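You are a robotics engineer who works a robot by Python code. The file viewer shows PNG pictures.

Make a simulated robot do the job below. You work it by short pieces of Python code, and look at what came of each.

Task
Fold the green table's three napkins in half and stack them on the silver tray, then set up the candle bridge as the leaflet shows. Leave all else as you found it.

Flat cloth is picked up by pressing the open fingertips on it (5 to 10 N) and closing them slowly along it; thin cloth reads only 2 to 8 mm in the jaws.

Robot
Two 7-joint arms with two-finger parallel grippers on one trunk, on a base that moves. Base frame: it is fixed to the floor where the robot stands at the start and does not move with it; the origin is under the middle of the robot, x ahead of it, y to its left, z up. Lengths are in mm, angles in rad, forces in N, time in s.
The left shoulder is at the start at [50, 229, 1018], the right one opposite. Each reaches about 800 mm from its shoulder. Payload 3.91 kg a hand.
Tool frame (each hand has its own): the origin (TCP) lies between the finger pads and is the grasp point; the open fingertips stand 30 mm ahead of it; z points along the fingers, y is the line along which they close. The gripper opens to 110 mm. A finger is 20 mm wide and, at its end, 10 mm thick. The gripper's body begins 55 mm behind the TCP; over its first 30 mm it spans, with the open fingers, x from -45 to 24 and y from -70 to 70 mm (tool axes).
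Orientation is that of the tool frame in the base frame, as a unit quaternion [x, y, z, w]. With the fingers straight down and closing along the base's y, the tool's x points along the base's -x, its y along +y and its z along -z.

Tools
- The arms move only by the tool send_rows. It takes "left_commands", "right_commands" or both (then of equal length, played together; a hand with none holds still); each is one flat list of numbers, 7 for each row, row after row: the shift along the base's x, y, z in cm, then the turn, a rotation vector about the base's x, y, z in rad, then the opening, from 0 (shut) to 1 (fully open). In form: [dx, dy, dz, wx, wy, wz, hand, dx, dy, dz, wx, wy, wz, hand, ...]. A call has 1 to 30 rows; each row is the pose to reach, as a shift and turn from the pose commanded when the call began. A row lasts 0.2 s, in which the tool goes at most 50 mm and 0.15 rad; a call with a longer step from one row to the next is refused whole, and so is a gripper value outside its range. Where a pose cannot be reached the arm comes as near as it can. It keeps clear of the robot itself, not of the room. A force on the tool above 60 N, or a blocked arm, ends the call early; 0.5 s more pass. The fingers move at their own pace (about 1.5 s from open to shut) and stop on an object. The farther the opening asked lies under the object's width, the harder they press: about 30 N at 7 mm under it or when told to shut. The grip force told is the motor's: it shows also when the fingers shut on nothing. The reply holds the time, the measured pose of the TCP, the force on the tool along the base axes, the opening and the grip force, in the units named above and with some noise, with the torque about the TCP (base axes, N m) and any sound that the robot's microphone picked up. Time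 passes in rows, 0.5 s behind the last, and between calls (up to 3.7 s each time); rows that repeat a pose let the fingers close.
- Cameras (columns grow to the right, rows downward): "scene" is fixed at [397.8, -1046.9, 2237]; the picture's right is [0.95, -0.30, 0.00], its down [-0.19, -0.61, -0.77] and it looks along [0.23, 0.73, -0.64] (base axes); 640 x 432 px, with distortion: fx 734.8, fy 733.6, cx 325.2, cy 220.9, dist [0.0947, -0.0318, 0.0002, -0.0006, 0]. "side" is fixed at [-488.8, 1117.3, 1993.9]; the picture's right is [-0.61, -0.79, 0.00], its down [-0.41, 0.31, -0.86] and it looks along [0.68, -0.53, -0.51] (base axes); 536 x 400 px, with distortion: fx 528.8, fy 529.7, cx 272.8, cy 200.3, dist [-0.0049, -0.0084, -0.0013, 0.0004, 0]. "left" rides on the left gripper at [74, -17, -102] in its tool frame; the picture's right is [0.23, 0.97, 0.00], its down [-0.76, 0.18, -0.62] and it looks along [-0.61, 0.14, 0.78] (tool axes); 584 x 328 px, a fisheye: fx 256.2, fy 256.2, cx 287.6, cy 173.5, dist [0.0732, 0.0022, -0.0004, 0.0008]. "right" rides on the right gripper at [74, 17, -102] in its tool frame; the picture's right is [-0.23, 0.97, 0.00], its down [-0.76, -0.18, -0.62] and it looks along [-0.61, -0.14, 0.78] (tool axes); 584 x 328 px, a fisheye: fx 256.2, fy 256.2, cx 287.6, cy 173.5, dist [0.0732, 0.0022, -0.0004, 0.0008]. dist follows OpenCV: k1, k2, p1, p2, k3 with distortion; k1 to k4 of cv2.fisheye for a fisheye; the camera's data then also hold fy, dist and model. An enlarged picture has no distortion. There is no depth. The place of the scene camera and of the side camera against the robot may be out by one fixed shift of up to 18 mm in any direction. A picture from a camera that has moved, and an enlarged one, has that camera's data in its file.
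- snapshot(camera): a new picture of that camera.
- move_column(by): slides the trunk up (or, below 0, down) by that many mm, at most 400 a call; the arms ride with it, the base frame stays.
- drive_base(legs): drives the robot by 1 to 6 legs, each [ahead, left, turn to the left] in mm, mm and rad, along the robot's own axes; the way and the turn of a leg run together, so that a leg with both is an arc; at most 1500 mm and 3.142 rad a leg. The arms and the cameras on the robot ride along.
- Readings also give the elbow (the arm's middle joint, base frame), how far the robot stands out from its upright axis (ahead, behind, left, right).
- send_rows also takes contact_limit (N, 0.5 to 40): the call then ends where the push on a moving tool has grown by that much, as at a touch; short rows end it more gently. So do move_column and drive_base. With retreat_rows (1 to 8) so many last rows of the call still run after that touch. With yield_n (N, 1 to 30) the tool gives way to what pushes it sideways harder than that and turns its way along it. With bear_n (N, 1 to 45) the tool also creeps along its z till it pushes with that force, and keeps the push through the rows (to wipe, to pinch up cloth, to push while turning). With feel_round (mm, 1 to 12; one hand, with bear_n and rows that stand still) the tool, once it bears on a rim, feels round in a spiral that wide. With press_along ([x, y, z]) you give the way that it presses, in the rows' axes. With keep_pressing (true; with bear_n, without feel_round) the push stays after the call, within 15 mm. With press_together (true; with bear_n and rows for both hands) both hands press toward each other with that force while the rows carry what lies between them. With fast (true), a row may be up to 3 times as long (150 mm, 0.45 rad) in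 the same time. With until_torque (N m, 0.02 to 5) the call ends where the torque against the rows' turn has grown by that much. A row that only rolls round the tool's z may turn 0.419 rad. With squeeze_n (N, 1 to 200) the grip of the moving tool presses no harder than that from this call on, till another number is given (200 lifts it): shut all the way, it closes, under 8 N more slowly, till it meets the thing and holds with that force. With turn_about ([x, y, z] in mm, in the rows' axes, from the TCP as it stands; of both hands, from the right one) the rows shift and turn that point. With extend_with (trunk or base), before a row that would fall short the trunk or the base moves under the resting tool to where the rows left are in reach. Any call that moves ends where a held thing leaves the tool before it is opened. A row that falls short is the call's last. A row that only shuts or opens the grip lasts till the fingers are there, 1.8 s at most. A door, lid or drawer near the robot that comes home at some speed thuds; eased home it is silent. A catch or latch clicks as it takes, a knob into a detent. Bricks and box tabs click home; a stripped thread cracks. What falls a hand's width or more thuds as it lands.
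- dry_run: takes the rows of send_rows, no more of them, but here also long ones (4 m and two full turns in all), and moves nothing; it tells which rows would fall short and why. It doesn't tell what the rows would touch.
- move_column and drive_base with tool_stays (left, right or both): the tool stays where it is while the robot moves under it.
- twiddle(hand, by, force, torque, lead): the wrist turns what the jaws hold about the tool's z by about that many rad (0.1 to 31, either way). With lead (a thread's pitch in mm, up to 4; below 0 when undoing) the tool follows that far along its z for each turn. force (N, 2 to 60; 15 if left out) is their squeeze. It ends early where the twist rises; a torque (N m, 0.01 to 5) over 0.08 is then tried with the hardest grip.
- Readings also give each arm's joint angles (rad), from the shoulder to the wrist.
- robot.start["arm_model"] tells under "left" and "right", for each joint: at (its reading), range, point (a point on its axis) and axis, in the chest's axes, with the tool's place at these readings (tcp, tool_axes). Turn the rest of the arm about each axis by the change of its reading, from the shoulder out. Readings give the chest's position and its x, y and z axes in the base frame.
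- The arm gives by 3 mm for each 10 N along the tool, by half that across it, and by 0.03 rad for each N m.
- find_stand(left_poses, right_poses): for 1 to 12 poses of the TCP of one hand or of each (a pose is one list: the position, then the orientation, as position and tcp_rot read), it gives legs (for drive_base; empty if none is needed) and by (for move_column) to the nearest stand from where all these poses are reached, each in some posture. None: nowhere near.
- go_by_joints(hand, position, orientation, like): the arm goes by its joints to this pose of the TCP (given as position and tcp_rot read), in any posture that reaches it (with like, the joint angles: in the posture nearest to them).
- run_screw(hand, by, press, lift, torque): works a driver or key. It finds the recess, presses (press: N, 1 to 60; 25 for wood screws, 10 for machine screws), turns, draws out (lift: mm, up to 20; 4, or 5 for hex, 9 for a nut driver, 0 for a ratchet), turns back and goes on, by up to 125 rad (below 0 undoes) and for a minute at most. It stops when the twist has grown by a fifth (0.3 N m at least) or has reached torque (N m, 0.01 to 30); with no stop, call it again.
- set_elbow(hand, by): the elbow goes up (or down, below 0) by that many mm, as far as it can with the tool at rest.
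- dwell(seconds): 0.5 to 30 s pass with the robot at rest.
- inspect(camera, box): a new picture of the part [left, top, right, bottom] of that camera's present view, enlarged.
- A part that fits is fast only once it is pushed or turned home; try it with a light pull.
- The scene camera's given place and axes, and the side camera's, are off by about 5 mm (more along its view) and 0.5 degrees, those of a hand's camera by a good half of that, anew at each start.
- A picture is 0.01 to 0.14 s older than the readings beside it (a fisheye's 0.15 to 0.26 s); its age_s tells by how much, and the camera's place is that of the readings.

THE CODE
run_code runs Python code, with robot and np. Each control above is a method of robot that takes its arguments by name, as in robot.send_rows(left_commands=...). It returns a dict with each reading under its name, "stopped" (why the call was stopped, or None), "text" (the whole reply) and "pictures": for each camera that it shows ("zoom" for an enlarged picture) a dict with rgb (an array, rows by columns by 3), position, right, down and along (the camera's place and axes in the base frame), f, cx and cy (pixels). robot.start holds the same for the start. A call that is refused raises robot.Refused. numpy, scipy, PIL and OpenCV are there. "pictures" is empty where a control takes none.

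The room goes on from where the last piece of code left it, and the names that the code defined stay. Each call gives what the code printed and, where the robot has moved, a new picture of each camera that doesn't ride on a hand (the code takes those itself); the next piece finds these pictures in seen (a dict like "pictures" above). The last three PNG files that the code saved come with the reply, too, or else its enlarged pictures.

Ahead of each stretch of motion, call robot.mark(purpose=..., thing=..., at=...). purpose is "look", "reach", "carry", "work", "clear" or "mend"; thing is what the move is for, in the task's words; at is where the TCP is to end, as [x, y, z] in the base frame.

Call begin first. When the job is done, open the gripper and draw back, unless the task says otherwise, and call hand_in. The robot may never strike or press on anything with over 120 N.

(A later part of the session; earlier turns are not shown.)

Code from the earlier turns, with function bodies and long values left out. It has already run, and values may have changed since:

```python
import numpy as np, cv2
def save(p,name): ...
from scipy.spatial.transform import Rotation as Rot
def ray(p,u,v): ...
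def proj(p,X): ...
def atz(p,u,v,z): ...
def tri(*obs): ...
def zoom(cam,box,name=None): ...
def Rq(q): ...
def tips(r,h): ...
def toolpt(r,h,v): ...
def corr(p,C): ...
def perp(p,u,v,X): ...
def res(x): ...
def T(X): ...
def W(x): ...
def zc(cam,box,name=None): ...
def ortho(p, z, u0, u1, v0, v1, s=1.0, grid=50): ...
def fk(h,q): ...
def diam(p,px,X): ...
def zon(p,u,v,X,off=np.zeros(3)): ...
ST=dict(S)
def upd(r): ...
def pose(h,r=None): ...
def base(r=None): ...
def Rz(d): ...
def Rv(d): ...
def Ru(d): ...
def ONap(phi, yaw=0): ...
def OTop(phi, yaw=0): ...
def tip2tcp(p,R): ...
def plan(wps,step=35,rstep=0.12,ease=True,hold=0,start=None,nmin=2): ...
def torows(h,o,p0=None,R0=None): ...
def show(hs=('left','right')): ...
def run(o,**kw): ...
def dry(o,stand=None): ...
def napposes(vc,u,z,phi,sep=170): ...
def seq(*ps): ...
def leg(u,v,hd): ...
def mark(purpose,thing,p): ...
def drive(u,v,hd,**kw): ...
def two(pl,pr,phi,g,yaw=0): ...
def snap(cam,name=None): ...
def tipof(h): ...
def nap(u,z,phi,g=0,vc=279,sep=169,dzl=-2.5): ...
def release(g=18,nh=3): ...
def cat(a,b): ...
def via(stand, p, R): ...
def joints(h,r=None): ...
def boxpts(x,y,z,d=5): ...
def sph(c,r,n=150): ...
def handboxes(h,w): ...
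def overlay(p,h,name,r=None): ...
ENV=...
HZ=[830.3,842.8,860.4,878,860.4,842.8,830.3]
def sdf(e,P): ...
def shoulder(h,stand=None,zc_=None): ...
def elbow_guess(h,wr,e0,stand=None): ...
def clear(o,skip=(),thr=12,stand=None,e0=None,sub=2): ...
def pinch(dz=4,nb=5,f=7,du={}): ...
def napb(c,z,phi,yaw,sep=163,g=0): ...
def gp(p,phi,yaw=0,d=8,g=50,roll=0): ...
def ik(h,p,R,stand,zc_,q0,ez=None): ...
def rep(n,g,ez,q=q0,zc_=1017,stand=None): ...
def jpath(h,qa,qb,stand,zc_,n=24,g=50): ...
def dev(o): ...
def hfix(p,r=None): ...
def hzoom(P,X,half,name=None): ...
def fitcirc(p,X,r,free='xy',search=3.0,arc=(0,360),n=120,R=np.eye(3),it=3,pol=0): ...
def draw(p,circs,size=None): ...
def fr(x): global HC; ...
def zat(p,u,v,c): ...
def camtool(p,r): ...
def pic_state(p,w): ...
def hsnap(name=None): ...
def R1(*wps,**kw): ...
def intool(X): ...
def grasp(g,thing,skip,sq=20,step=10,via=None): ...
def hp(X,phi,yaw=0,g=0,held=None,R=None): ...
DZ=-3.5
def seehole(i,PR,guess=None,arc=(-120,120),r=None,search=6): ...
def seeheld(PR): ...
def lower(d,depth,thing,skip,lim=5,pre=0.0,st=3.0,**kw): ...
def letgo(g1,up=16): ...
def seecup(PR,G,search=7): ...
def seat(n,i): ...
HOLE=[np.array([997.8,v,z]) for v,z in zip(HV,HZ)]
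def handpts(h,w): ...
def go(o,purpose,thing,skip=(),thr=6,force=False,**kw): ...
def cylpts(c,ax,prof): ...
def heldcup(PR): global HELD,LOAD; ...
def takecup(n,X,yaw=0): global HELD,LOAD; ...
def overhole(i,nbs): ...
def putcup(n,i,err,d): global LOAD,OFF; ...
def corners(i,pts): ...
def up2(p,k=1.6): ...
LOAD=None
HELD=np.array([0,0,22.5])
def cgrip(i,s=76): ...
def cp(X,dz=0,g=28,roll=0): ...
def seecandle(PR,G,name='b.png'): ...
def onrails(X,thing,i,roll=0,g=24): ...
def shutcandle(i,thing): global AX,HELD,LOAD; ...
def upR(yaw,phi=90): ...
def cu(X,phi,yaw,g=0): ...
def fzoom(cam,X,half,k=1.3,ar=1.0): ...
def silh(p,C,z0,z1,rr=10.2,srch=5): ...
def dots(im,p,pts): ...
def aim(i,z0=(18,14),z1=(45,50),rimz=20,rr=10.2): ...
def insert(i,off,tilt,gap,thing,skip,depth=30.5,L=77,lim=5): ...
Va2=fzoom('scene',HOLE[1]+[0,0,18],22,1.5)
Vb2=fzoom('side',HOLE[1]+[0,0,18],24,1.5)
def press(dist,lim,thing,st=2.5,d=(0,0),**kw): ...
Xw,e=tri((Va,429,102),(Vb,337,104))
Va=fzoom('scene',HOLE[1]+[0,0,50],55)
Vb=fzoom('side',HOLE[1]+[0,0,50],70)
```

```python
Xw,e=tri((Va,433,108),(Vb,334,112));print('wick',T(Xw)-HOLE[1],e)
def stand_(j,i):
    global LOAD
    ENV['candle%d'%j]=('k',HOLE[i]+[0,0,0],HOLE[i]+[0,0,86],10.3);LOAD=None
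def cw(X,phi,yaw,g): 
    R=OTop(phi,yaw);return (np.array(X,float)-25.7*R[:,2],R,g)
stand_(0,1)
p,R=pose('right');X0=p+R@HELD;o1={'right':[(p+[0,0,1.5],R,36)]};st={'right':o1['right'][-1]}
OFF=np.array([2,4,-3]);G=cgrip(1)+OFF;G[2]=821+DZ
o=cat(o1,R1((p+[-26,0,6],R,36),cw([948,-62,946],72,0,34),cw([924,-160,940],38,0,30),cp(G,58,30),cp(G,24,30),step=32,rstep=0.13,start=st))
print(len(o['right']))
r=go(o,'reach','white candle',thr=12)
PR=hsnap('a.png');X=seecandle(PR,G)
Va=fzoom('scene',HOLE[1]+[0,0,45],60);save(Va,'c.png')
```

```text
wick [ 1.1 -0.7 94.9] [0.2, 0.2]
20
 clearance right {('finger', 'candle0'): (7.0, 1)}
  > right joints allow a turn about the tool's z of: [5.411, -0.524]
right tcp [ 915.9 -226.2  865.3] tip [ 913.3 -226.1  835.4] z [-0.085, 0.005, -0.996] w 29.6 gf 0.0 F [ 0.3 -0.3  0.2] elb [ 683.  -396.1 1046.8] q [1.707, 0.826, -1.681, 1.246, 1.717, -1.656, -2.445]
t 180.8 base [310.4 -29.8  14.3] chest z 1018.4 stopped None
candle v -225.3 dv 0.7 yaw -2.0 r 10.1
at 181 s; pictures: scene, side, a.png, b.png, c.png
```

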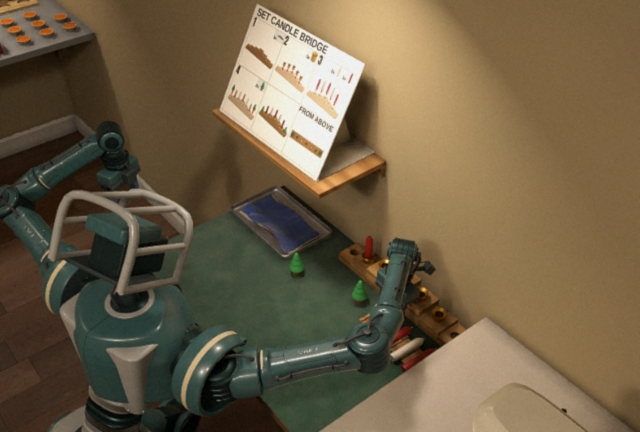

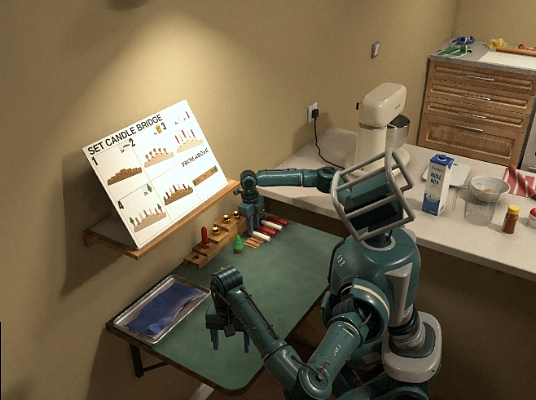

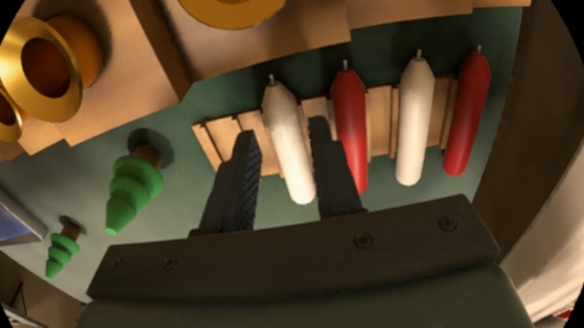

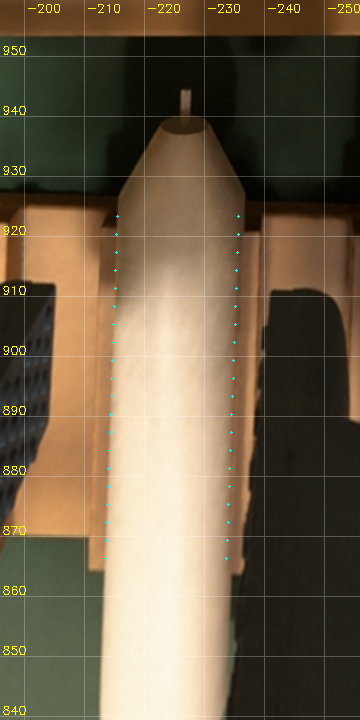

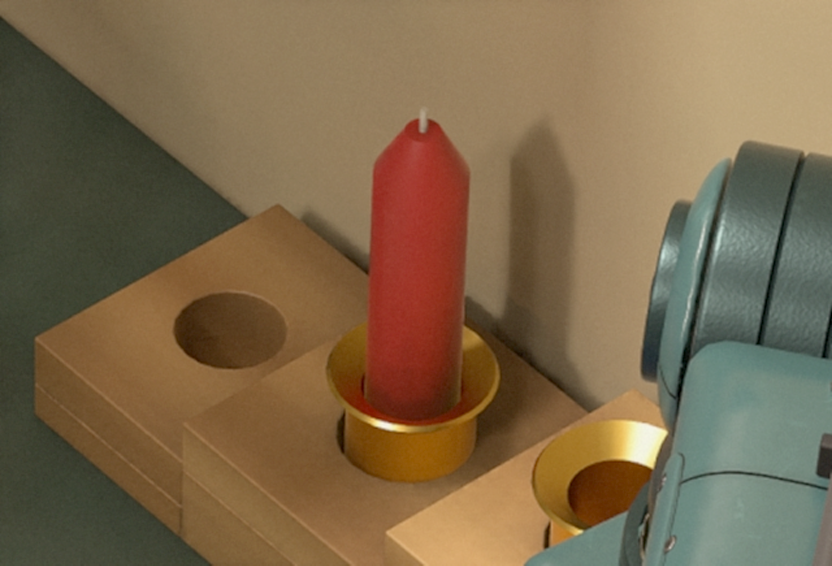

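```python
X=np.array([914.8,-225.5,817.5])
r=onrails(X,'white candle',1)
assert abs(tipof('right')[2]-814.3)<2.2
shutcandle(1,'white candle')
p,R=pose('right');X0=p+R@HELD
OFF=np.array([1,4,-3.5]);H=HOLE[2]+OFF+[1.5,0.5,0];YW=-12
clear({'right':[cu(HOLE[2]+[0,0,67],90,YW,20)]},skip=('candle1','cupB','step2'),thr=15)
o=R1((p+[0,0,22],R,0),cu(X0+[0,2,62],8,-2),cu([922,-196,945],42,-4),cu([950,-140,988],76,-9),cu(H+[-10,-3,122],90,YW),cu(H+[0,0,106],90,YW),step=26,rstep=0.11)
print(len(o['right']))
r=go(o,'carry','white candle',skip=('candle1',),thr=12)
off,tilt=aim(2)
Va=fzoom('scene',HOLE[2]+[0,0,75],55);Vb=fzoom('side',HOLE[2]+[0,0,75],70);save(Va,'a.png');save(Vb,'c.png')
```

```text
clearance right {}
  > right joints allow a turn about the tool's z of: [5.411, -0.524]
  > stopped in row 9 (right hand): the force on the tool changed by as much as was asked; the commanded pose now lies on the row's line, as far along as the tool got
right tcp [ 917.9 -226.3  844.3] tip [ 915.7 -226.   814.4] z [-0.074, 0.009, -0.997] w 23.6 gf 0.1 F [-0.2 -0.6  0.3] elb [ 682.8 -397.  1037. ] q [1.665, 0.831, -1.679, 1.253, 1.695, -1.607, -2.435]
t 183.2 base [310.4 -29.8  14.3] chest z 1018.4 stopped stopped in row 9 (right hand): the force on the tool changed by as much as was asked; the commanded pose now lies on the row's line, as far along as the tool got
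tip z over rails 0.5
 clearance right {}
  > right joints allow a turn about the tool's z of: [5.411, -0.524]
right tcp [ 917.9 -226.2  844.4] tip [ 915.7 -225.9  814.5] z [-0.074, 0.009, -0.997] w 19.6 gf 22.8 F [-0.2 -0.3  0.1] elb [ 682.8 -397.  1037. ] q [1.665, 0.831, -1.679, 1.253, 1.695, -1.607, -2.435]
t 184.2 base [310.4 -29.8  14.3] chest z 1018.4 stopped None
 clearance right {('body', 'tree2'): (7.6, 0)}
18
 clearance right {('finger', 'rack'): (7.8, 0), ('load', 'rack'): (2.4, 0), ('load', 'cupB'): (9.0, 17)}
  > right joints allow a turn about the tool's z of: [5.76, -2.094]
right tcp [975.3 -92.3 963.9] tip [1004.6  -98.6  961.8] z [0.975, -0.209, -0.07] w 19.6 gf 22.5 F [ 0.3 -0.  -0.6] elb [ 709.4 -334.3 1044.9] q [1.693, 0.607, -1.861, 1.747, 0.131, -1.559, -1.339]
t 188.2 base [310.4 -29.8  14.3] chest z 1018.8 stopped None
scene cup [ 0.2 -0.2  0. ] 0.21 0.64 off 0.79 slope -0.022
side cup [ 0.5 -2.3  0. ] 0.5 0.47 off 0.03 slope -0.026
candle - cup at rim [0.48, -0.64] lean deg [0.25, 2.06]
at 188 s; pictures: scene, side, b.png, a.png, c.png
```

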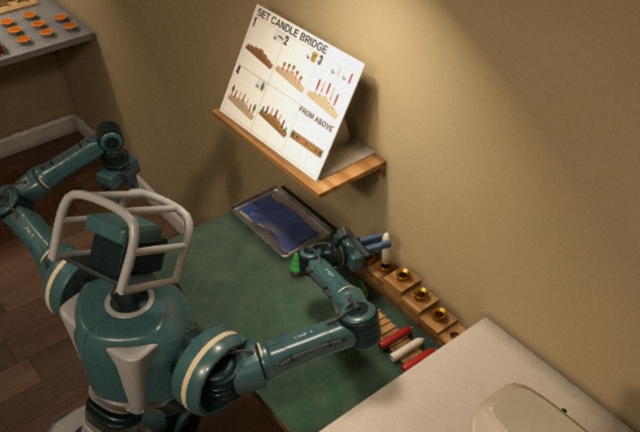

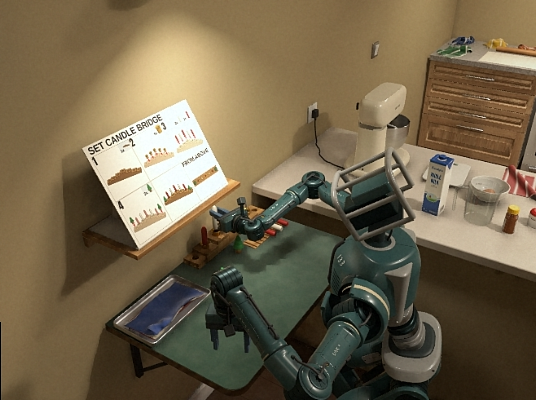

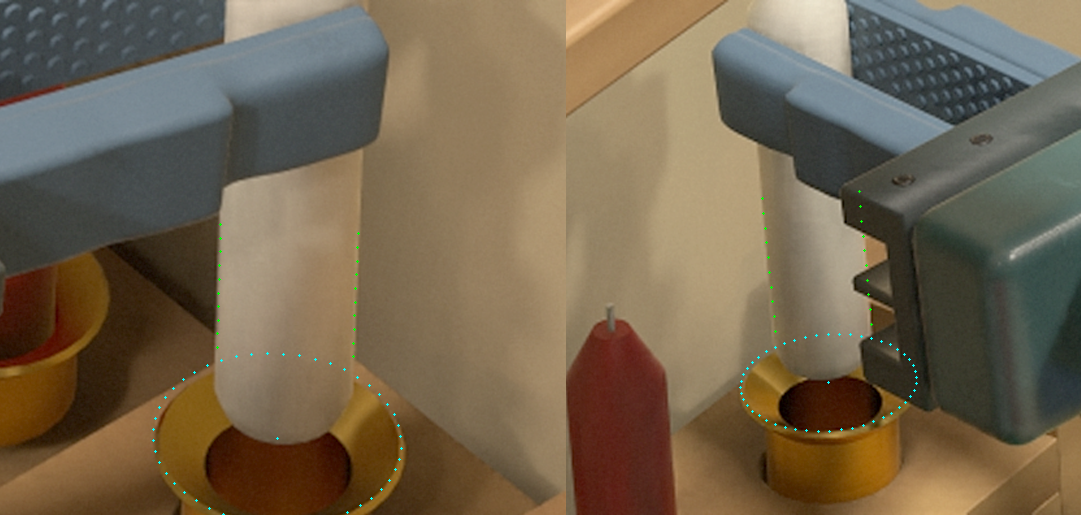

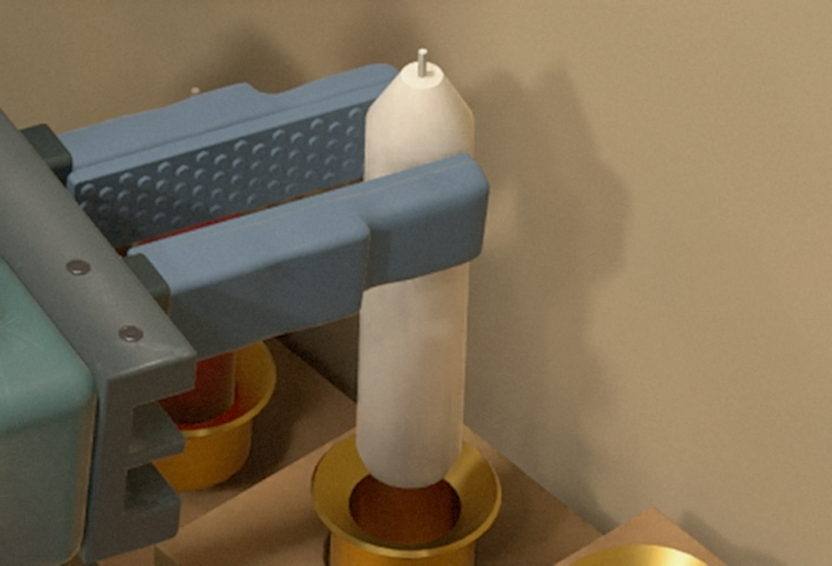

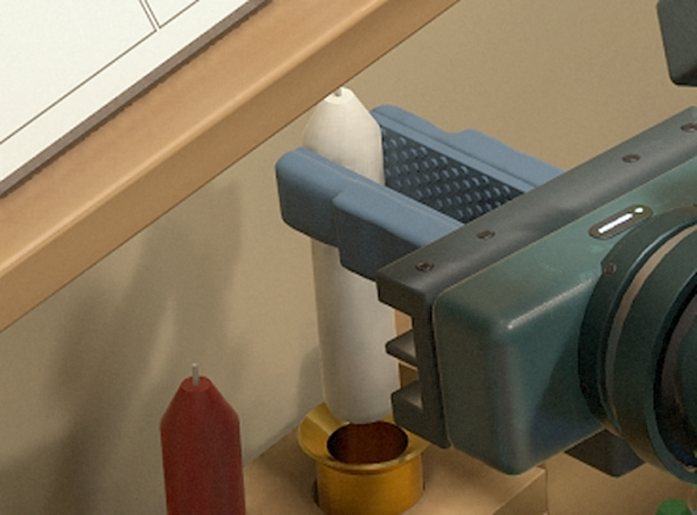

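```python
Xw,e=tri((Va,422,75),(Vb,338,96));Xw=T(Xw)-HOLE[2];print('wick base',Xw,e)
def insert(i,off,tilt,gap,thing,skip,depth=30.4,L=77,lim=16,over=15):
    p,R=pose('right');ax=R@AX;B=p+R@HELD-L*ax
    dR=Rot.from_rotvec([tilt[1],-tilt[0],0]).as_matrix();R2=dR@R;p2=B+dR@(p-B)-[off[0],off[1],0]
    tot=gap+depth+over;zs=[1.5]+list(np.linspace(5,tot,int(np.ceil((tot-5)/3.6))+1))
    o={'right':[(p2-[0,0,z],R2,0) for z in zs]}
    clear({'right':[(p2-[0,0,gap+depth]-OFF,R2,20)]},skip=skip,thr=12)
    r=go(o,'work',thing,skip=tuple(ENV),contact_limit=lim)
    q,Rq_=pose('right');dz=B[2]-(q+Rq_@HELD-L*(Rq_@AX))[2];print('in by',round(dz-gap,1),'moment',ST['right_moment']);return dz-gap
gap=Xw[2]-100.3-20;print(gap)
lean=0.5*tilt+0.5*(Xw[:2]-[0.3+0.5,-1.0-0.6])/(Xw[2]-20);print(np.degrees(lean))
dep=insert(2,off,lean,gap,'white candle',('candle1','cupB','step2'))
Va=fzoom('scene',HOLE[2]+[0,0,50],55);Vb=fzoom('side',HOLE[2]+[0,0,50],70);save(Va,'b.png');save(Vb,'c.png')
```

```text
wick base [ -0.3   1.5 126.6] [0.1, 0.1]
6.254658807613694
[-0.2  1.9]
 clearance right {('body', 'tree2'): (8.2, 0)}
 clearance right {}
  > right joints allow a turn about the tool's z of: [5.585, -2.269]
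  > stopped in row 15 (right hand): the force on the tool changed by as much as was asked; the commanded pose now lies on the row's line, as far along as the tool got
right tcp [975.7 -94.3 926.1] tip [1004.9 -100.7  924.3] z [0.975, -0.214, -0.062] w 19.7 gf 22.3 F [-0.6 -0.2  3.8] elb [ 712.3 -330.2 1026.2] q [1.625, 0.593, -1.895, 1.721, 0.063, -1.562, -1.243]
t 191.8 base [310.4 -29.8  14.4] chest z 1018.0 stopped stopped in row 15 (right hand): the force on the tool changed by as much as was asked; the commanded pose now lies on the row's line, as far along as the tool got
in by 31.3 moment [0.0, -0.09, -0.04]
at 192 s; pictures: scene, side, b.png, c.png
```

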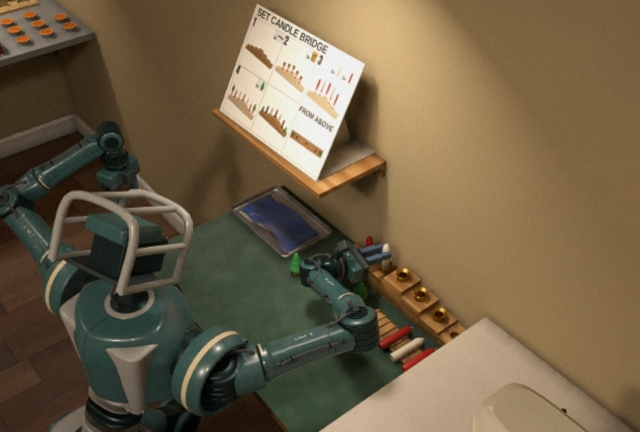

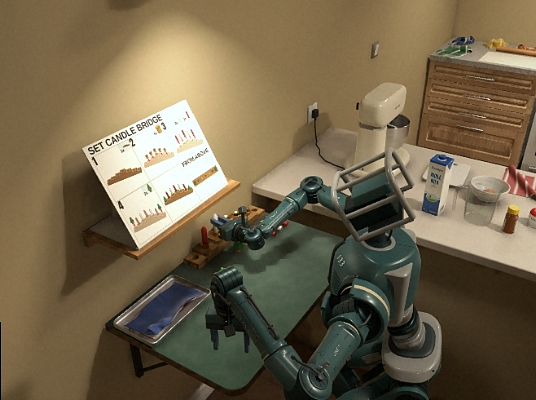

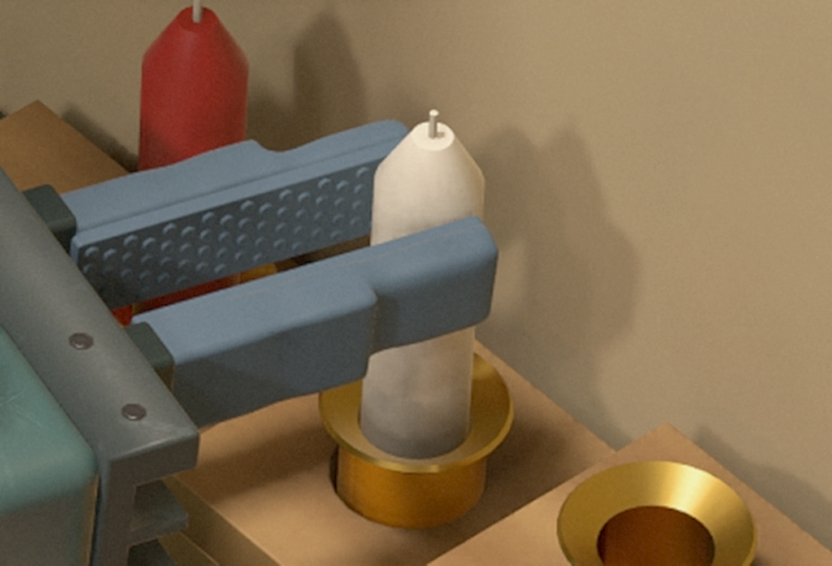

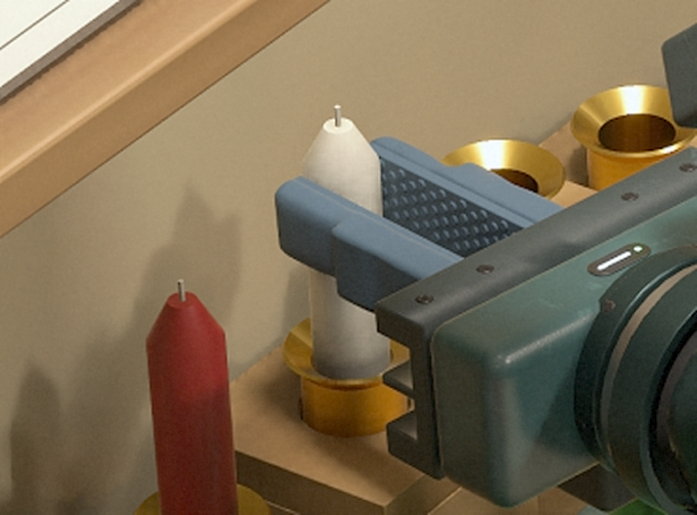

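```python
Xw,e=tri((Va,434,111),(Vb,337,106));print('wick',T(Xw)-HOLE[2],e)
stand_(1,2)
p,R=pose('right');X0=p+R@HELD;o1={'right':[(p+[0,0,3],R,36)]};st={'right':o1['right'][-1]}
G=cgrip(2)+[2.8,4.5,0];G[2]=821+DZ
o=cat(o1,R1((p-24*R[:,2]+[0,0,16],R,36),cw([948,-118,962],70,-8,34),cw([922,-205,945],36,-3,30),cp(G,58,30),cp(G,24,30),step=32,rstep=0.13,start=st))
print(len(o['right']))
r=go(o,'reach','red candle',thr=12)
PR=hsnap('a.png');X=seecandle(PR,G)
Va=fzoom('scene',HOLE[2]+[0,30,45],70);save(Va,'c.png')
```

```text
wick [-0.1 -1.5 95.7] [0.1, 0.1]
20
 clearance right {('body', 'tree2'): (8.3, 0), ('finger', 'candle1'): (6.3, 0)}
  > right joints allow a turn about the tool's z of: [5.585, -0.349]
right tcp [ 915.2 -268.5  866.1] tip [ 912.5 -268.2  836.2] z [-0.089, 0.012, -0.996] w 29.6 gf 0.0 F [-0.2 -0.2 -0.2] elb [ 669.5 -417.6 1043. ] q [1.703, 0.908, -1.663, 1.241, 1.703, -1.676, -2.519]
t 196.1 base [310.4 -29.8  14.3] chest z 1017.5 stopped None
candle v -269.3 dv -1.4 yaw -2.0 r 10.5
at 196 s; pictures: scene, side, a.png, b.png, c.png
```

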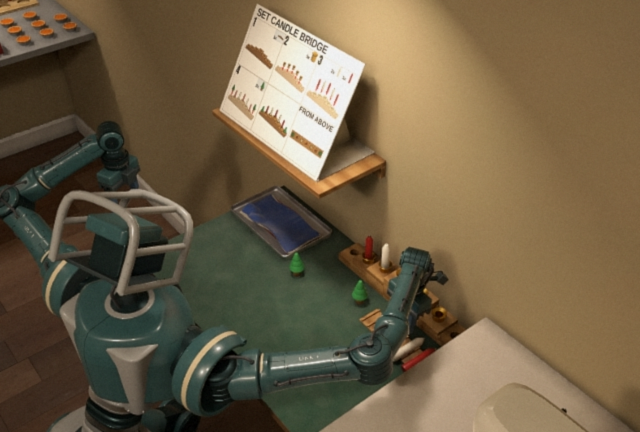

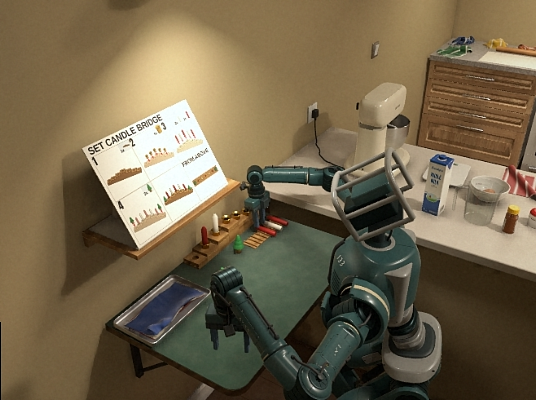

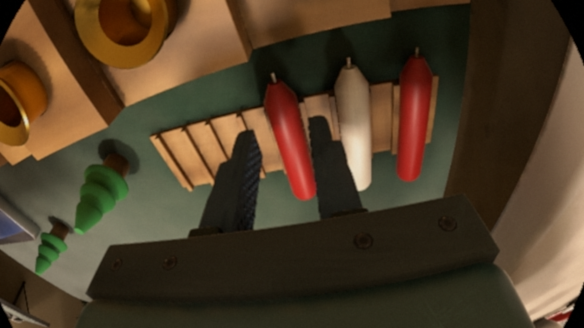

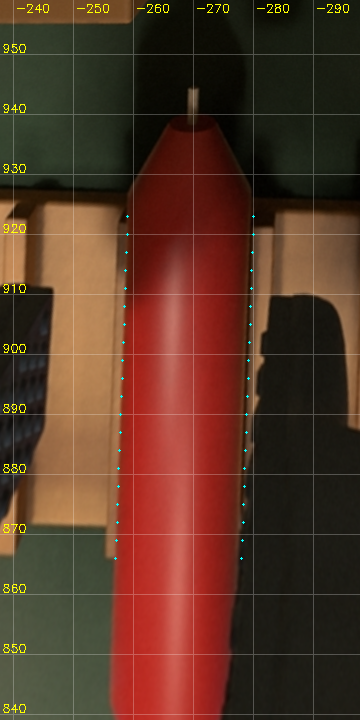

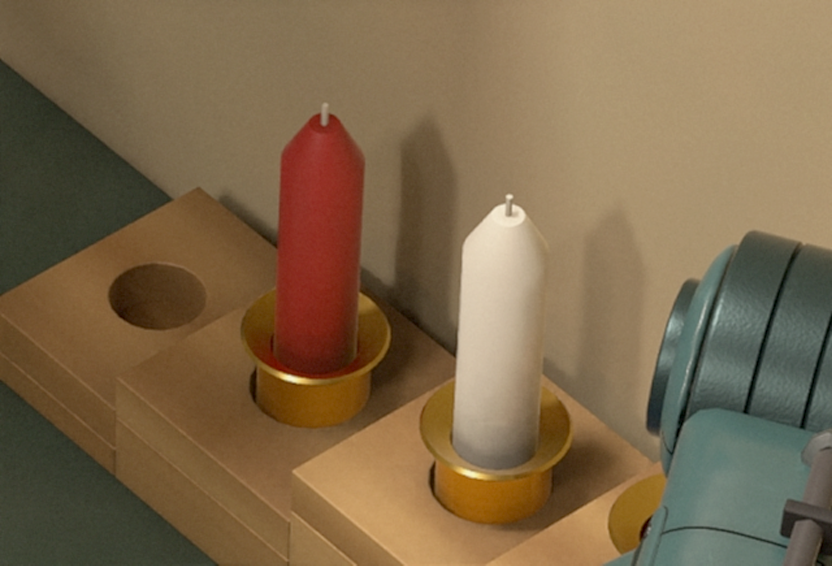

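```python
def cu(X,phi,yaw,g=0,fix=1.3): return hp(X,0,R=Ru(fix*(phi/90)**2)@upR(yaw,phi),g=g)
X=np.array([914.7,-269.0,817.5])
r=onrails(X,'red candle',2)
assert abs(tipof('right')[2]-814.3)<2.2
shutcandle(2,'red candle')
p,R=pose('right');X0=p+R@HELD
OFF=np.array([1,4,-3.5]);H=HOLE[3]+OFF+[2,-1.5,0];YW=0
o=R1((p+[0,0,22],R,0),cu(X0+[0,2,62],8,-2),cu([918,-244,950],42,0),cu([946,-200,1000],76,0),cu(H+[-10,-3,122],90,YW),cu(H+[0,0,106],90,YW),step=26,rstep=0.11)
print(len(o['right']))
r=go(o,'carry','red candle',skip=('candle2',),thr=12)
off,tilt=aim(3)
Va=fzoom('scene',HOLE[3]+[0,0,75],55);Vb=fzoom('side',HOLE[3]+[0,0,75],70);save(Va,'a.png');save(Vb,'c.png')
```

```text
clearance right {}
  > right joints allow a turn about the tool's z of: [5.411, -0.349]
  > stopped in row 9 (right hand): the force on the tool changed by as much as was asked; the commanded pose now lies on the row's line, as far along as the tool got
right tcp [ 917.8 -268.2  844.5] tip [ 915.6 -268.2  814.6] z [-0.073, 0.003, -0.997] w 23.6 gf 0.0 F [0.  0.  0.6] elb [ 670.8 -417.  1034.1] q [1.662, 0.909, -1.667, 1.25, 1.674, -1.627, -2.522]
t 198.4 base [310.4 -29.8  14.3] chest z 1017.4 stopped stopped in row 9 (right hand): the force on the tool changed by as much as was asked; the commanded pose now lies on the row's line, as far along as the tool got
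tip z over rails 1.2
 clearance right {}
  > right joints allow a turn about the tool's z of: [5.411, -0.349]
right tcp [ 917.8 -268.2  844.6] tip [ 915.6 -268.2  814.7] z [-0.073, 0.003, -0.997] w 19.6 gf 21.8 F [0.  0.3 0.3] elb [ 670.8 -417.  1034.1] q [1.662, 0.909, -1.667, 1.25, 1.674, -1.627, -2.522]
t 199.2 base [310.4 -29.8  14.3] chest z 1017.4 stopped None
18
 clearance right {('finger', 'rack'): (8.1, 0), ('load', 'rack'): (2.5, 0), ('upper', 'counter'): (29.6, 10.5), ('load', 'cupC'): (8.8, 17)}
  > right joints allow a turn about the tool's z of: [6.283, -2.094]
right tcp [ 974.8 -167.5  981.4] tip [1004.8 -167.4  979.4] z [0.998, 0.003, -0.067] w 19.6 gf 21.5 F [ 0.3  0.3 -0.3] elb [ 655.5 -438.  1023.2] q [1.621, 0.991, -1.705, 1.937, 0.023, -1.182, -1.466]
t 203.3 base [310.4 -29.8  14.3] chest z 1016.2 stopped None
scene cup [-0.3  0.2  0. ] 0.23 0.65 off 0.51 slope 0.006
side cup [-1.4  0.1  0. ] 0.18 0.86 off -1.55 slope 0.014
candle - cup at rim [1.44, 0.67] lean deg [-0.37, -0.83]
at 203 s; pictures: scene, side, b.png, a.png, c.png
```

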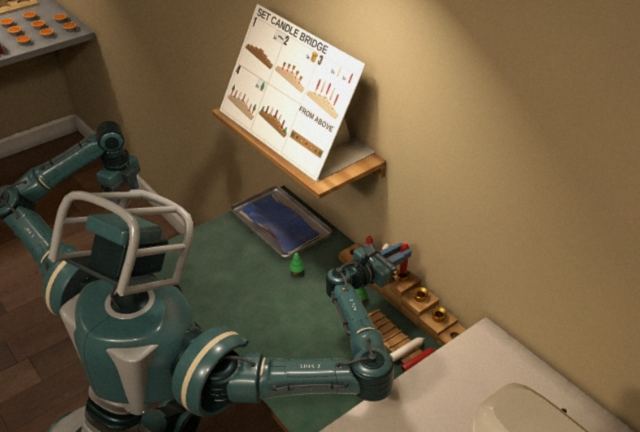

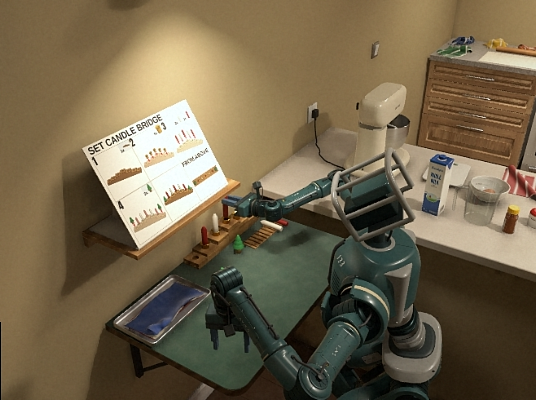

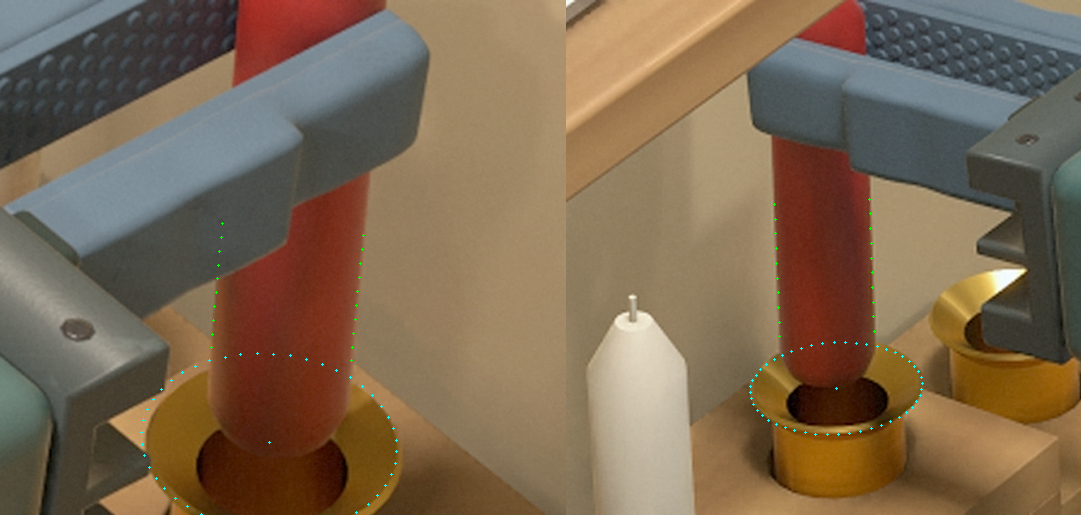

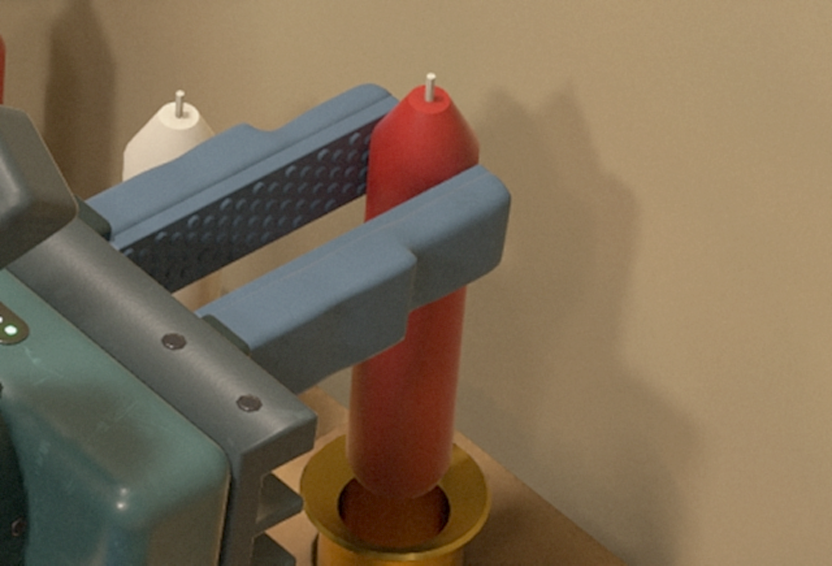

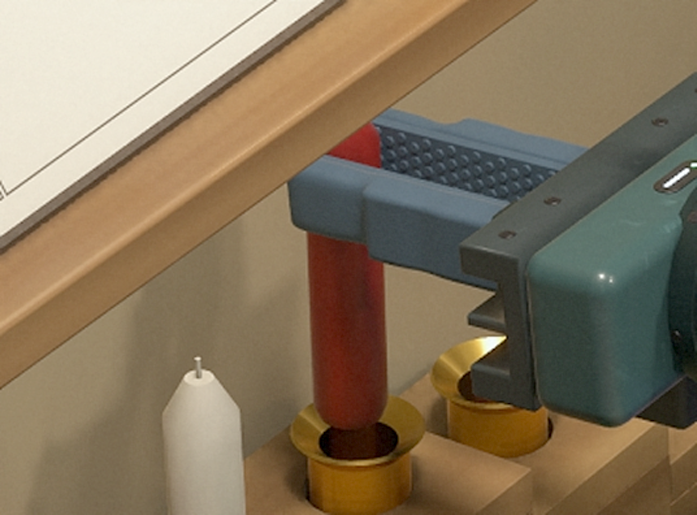

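```python
gap=zon(Va,431,74,HOLE[3]+W([0,0,0])*0 if False else W(HOLE[3]+[0.3,-0.7,0]))-HZ[3]-105.3-20;print(gap)
dep=insert(3,np.array([1.1,1.0]),tilt*0.7,gap,'red candle',('candle2','cupC','step3'))
Va=fzoom('scene',HOLE[3]+[0,0,50],55);Vb=fzoom('side',HOLE[3]+[0,0,50],70);save(Va,'b.png');save(Vb,'c.png')
```

```text
4.448820824951284
 clearance right {}
 clearance right {}
  > right joints allow a turn about the tool's z of: [6.283, -2.094]
  > stopped in row 15 (right hand): the force on the tool changed by as much as was asked; the commanded pose now lies on the row's line, as far along as the tool got
right tcp [ 974.1 -168.2  946.5] tip [1004.1 -168.1  944.9] z [0.999, 0.002, -0.053] w 19.6 gf 22.2 F [0.2 0.2 3. ] elb [ 657.1 -436.4 1006. ] q [1.534, 0.984, -1.721, 1.923, -0.091, -1.189, -1.4]
t 206.9 base [310.4 -29.8  14.3] chest z 1016.1 stopped stopped in row 15 (right hand): the force on the tool changed by as much as was asked; the commanded pose now lies on the row's line, as far along as the tool got
in by 30.1 moment [0.07, -0.14, 0.01]
at 207 s; pictures: scene, side, b.png, c.png
```

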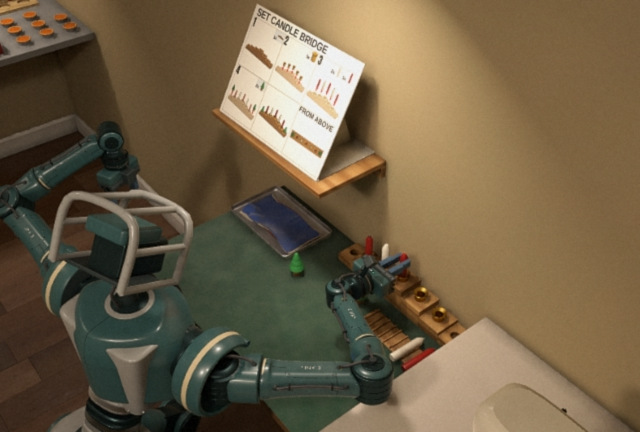

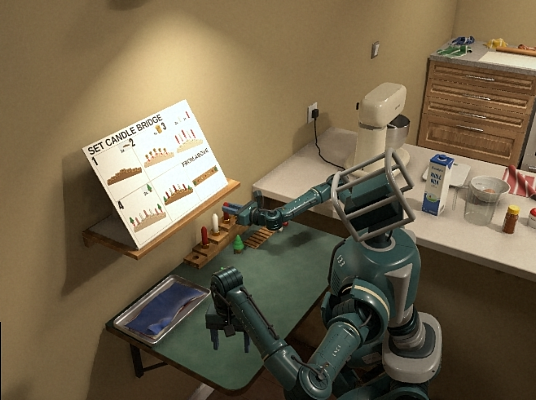

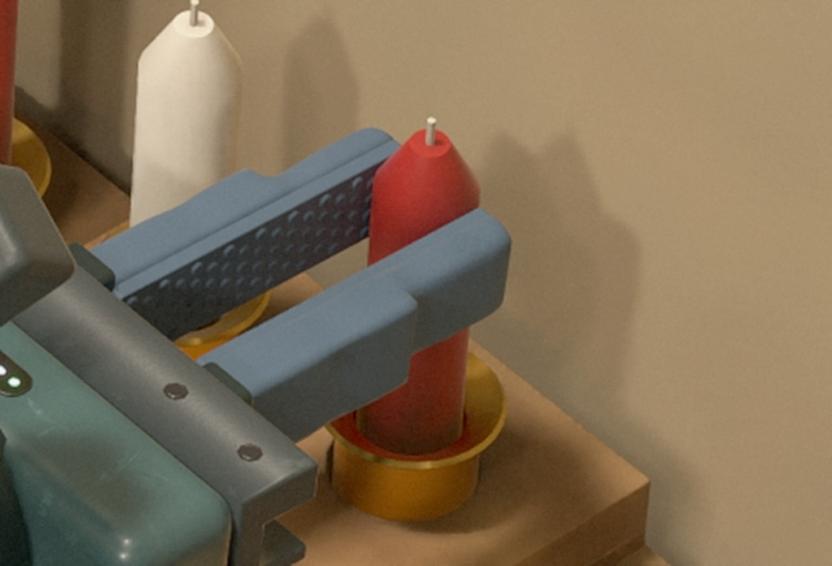

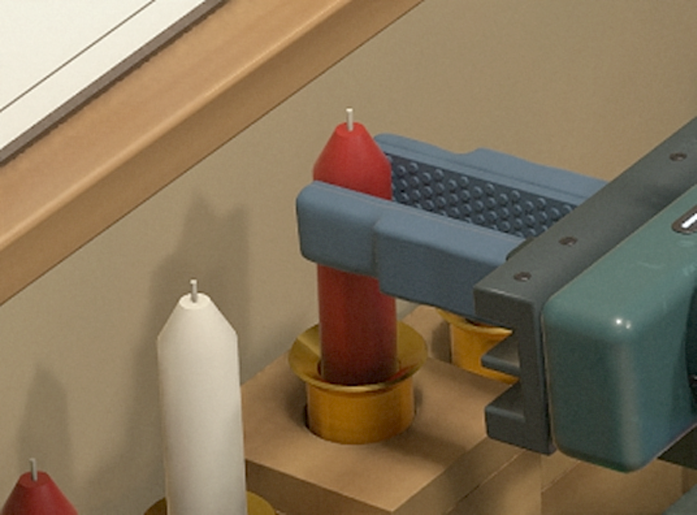

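```python
Xw,e=tri((Va,431,119),(Vb,349,109));print('wick',T(Xw)-HOLE[3],e)
stand_(2,3)
p,R=pose('right')
r=go({'right':[(p+[0,0,2.5],R,36)]},'clear','red candle')
mark('clear','red candle',p+[0,0,75])
r=upd(robot.move_column(by=75));show(['right'])
PR=hsnap()
G=cgrip(3)+[3.5,4.5,0];G[2]=821+DZ;OFF=np.array([3,4,-3])
o=R1(cw([955,-205,1000],66,0,34),cw([920,-275,950],34,-2,30),cp(G,58,30),cp(G,24,30),step=32,rstep=0.13)
print(len(o['right']))
clear({'right':[(lambda g:(g[0]-OFF,g[1],g[2]))(cp(G))]},skip=('candle3','rack'),thr=25)
r=go(o,'reach','white candle',thr=12)
PR=hsnap('a.png');X=seecandle(PR,G)
Va=fzoom('scene',HOLE[2]+[0,0,55],80);save(Va,'c.png')
```

```text
wick [-1.7 -1.5 96.2] [0.0, 0.0]
 clearance right {('finger', 'candle2'): (5.4, 0)}
  > right joints allow a turn about the tool's z of: [6.283, -2.094]
right tcp [ 974.4 -168.1  947.4] tip [1004.3 -168.   945.3] z [0.998, 0.002, -0.07] w 35.6 gf 0.0 F [0.4 0.1 0. ] elb [ 657.3 -436.7 1009.1] q [1.545, 0.984, -1.721, 1.925, -0.059, -1.185, -1.422]
t 207.7 base [310.4 -29.8  14.3] chest z 1016.2 stopped None
right tcp [ 974.3 -168.3 1021.1] tip [1004.2 -168.2 1019. ] z [0.998, 0.0, -0.071] w 35.6 gf 0.0 F [ 0.3 -0.1  0.1] elb [ 657.3 -436.5 1082.9] q [1.534, 0.984, -1.717, 1.923, -0.066, -1.185, -1.421]
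t 209.2 base [310.4 -29.8  14.3] chest z 1093.3 stopped None
18
 clearance right {('cam', 'wall'): (20.2, 0), ('forearm', 'wall'): (73.4, 0), ('finger', 'table'): (11.5, 0), ('finger', 'candle4'): (9.3, 0)}
 clearance right {}
  > right joints allow a turn about the tool's z of: [5.585, -0.349]
right tcp [ 914.8 -313.1  868.6] tip [ 912.5 -313.1  838.7] z [-0.076, -0.001, -0.997] w 29.6 gf 0.0 F [ 0.1  0.2 -0.2] elb [ 657.1 -436.5 1092.1] q [1.587, 0.986, -1.709, 1.236, 1.656, -1.522, -2.609]
t 213.0 base [310.4 -29.8  14.3] chest z 1091.3 stopped None
candle v -313.4 dv -0.7 yaw -2.0 r 10.3
at 213 s; pictures: scene, side, a.png, b.png, c.png
```

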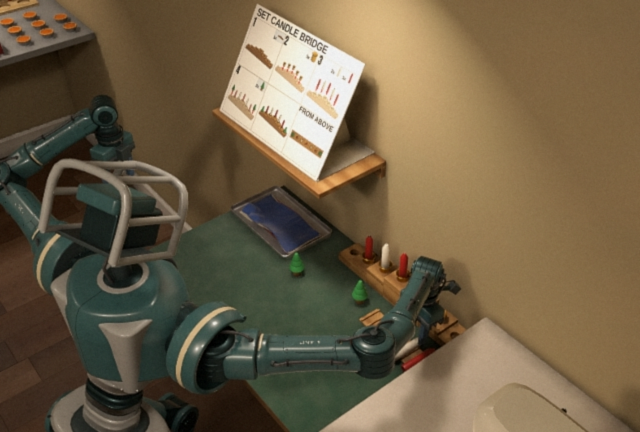

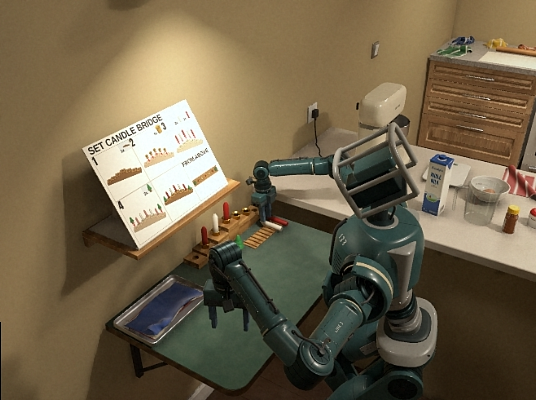

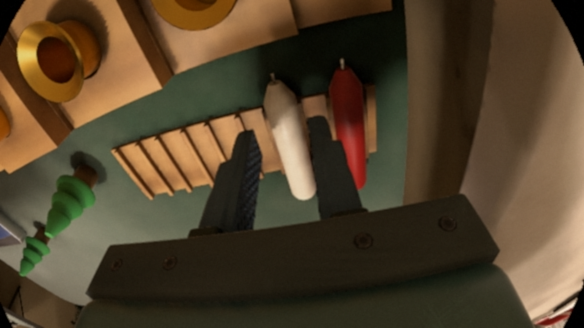

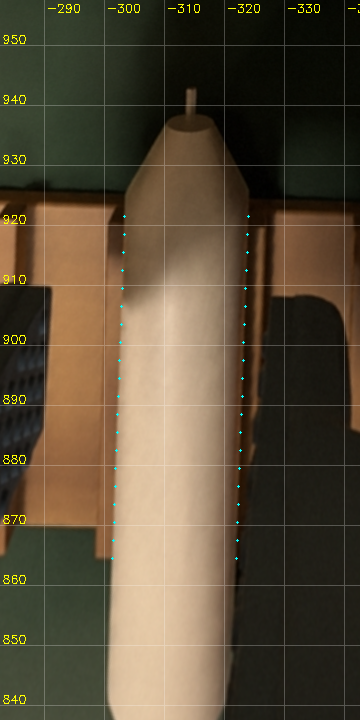

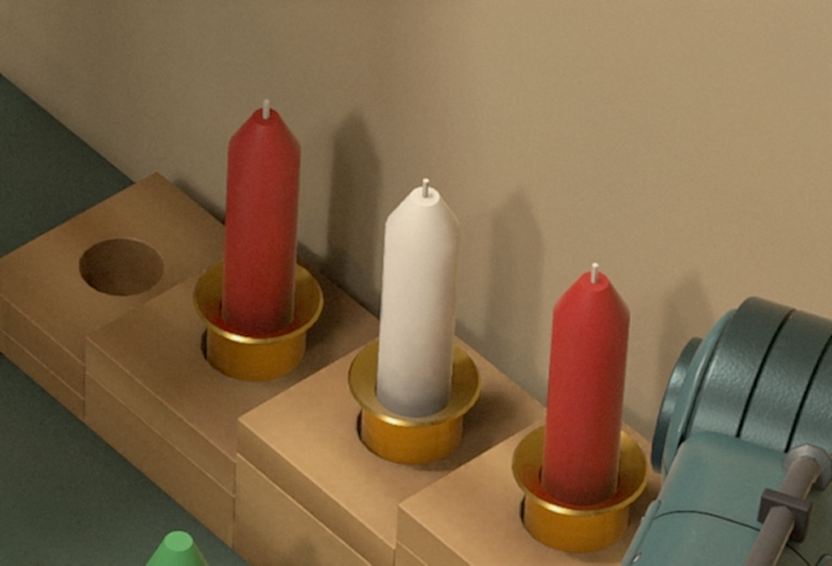

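```python
X=np.array([913.2,-313.3,817.5])
r=onrails(X,'white candle',3)
assert abs(tipof('right')[2]-814.5)<2.5 and ST['stopped']
shutcandle(3,'white candle')
p,R=pose('right');X0=p+R@HELD
OFF=np.array([2,3.5,-3]);H=HOLE[4]+[2,3,-2.5];YW=-6
clear({'right':[cu(HOLE[4]+[0,0,67],90,YW,20)]},skip=('candle3','cupD','step4'),thr=25)
o=R1((p+[0,0,22],R,0),cu(X0+[0,2,62],8,-2),cu([916,-292,945],42,-4),cu([944,-258,984],76,-6),cu(H+[-10,-2,122],90,YW,fix=.7),cu(H+[0,0,106],90,YW,fix=.7),step=26,rstep=0.11)
print(len(o['right']))
r=go(o,'carry','white candle',skip=('candle3',),thr=14)
off,tilt=aim(4)
Va=fzoom('scene',HOLE[4]+[0,0,75],55);Vb=fzoom('side',HOLE[4]+[0,0,75],70);save(Va,'a.png');save(Vb,'c.png')
```

```text
clearance right {}
  > right joints allow a turn about the tool's z of: [5.585, -0.349]
  > stopped in row 10 (right hand): the force on the tool changed by as much as was asked; the commanded pose now lies on the row's line, as far along as the tool got
right tcp [ 916.8 -313.4  844.3] tip [ 914.7 -313.2  814.4] z [-0.07, 0.008, -0.998] w 23.6 gf 0.1 F [-0.   0.2  0.5] elb [ 657.7 -434.4 1081. ] q [1.532, 0.977, -1.703, 1.215, 1.648, -1.466, -2.621]
t 215.4 base [310.4 -29.8  14.3] chest z 1091.3 stopped stopped in row 10 (right hand): the force on the tool changed by as much as was asked; the commanded pose now lies on the row's line, as far along as the tool got
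tip z over rails 0.5
 clearance right {}
  > right joints allow a turn about the tool's z of: [5.585, -0.349]
right tcp [ 916.6 -313.2  844.4] tip [ 914.7 -313.1  814.5] z [-0.063, 0.003, -0.998] w 19.6 gf 21.9 F [0.4 0.1 0.5] elb [ 657.6 -435.6 1081.9] q [1.534, 0.979, -1.705, 1.225, 1.639, -1.463, -2.613]
t 216.4 base [310.4 -29.8  14.3] chest z 1091.3 stopped None
 clearance right {('load', 'step3'): (22.1, 0)}
18
 clearance right {('finger', 'rack'): (7.3, 0), ('load', 'rack'): (1.8, 0), ('finger', 'candle4'): (13.5, 0), ('load', 'cupD'): (9.4, 17)}
  > right joints allow a turn about the tool's z of: [6.283, -2.094]
right tcp [ 975.1 -232.8  964.7] tip [1004.8 -235.8  962.5] z [0.992, -0.101, -0.073] w 19.6 gf 22.5 F [ 0.7  0.1 -0.3] elb [ 634.5 -459.1 1064.9] q [1.429, 1.079, -1.766, 1.89, -0.206, -1.183, -1.286]
t 220.4 base [310.4 -29.8  14.3] chest z 1091.4 stopped None
scene cup [-0.3 -0.9  0. ] 0.1 0.89 off -2.07 slope 0.034
side cup [-0.5  1.3  0. ] 0.32 0.67 off 2.65 slope -0.014
candle - cup at rim [-3.22, -0.09] lean deg [1.76, -1.04]
at 220 s; pictures: scene, side, b.png, a.png, c.png
```

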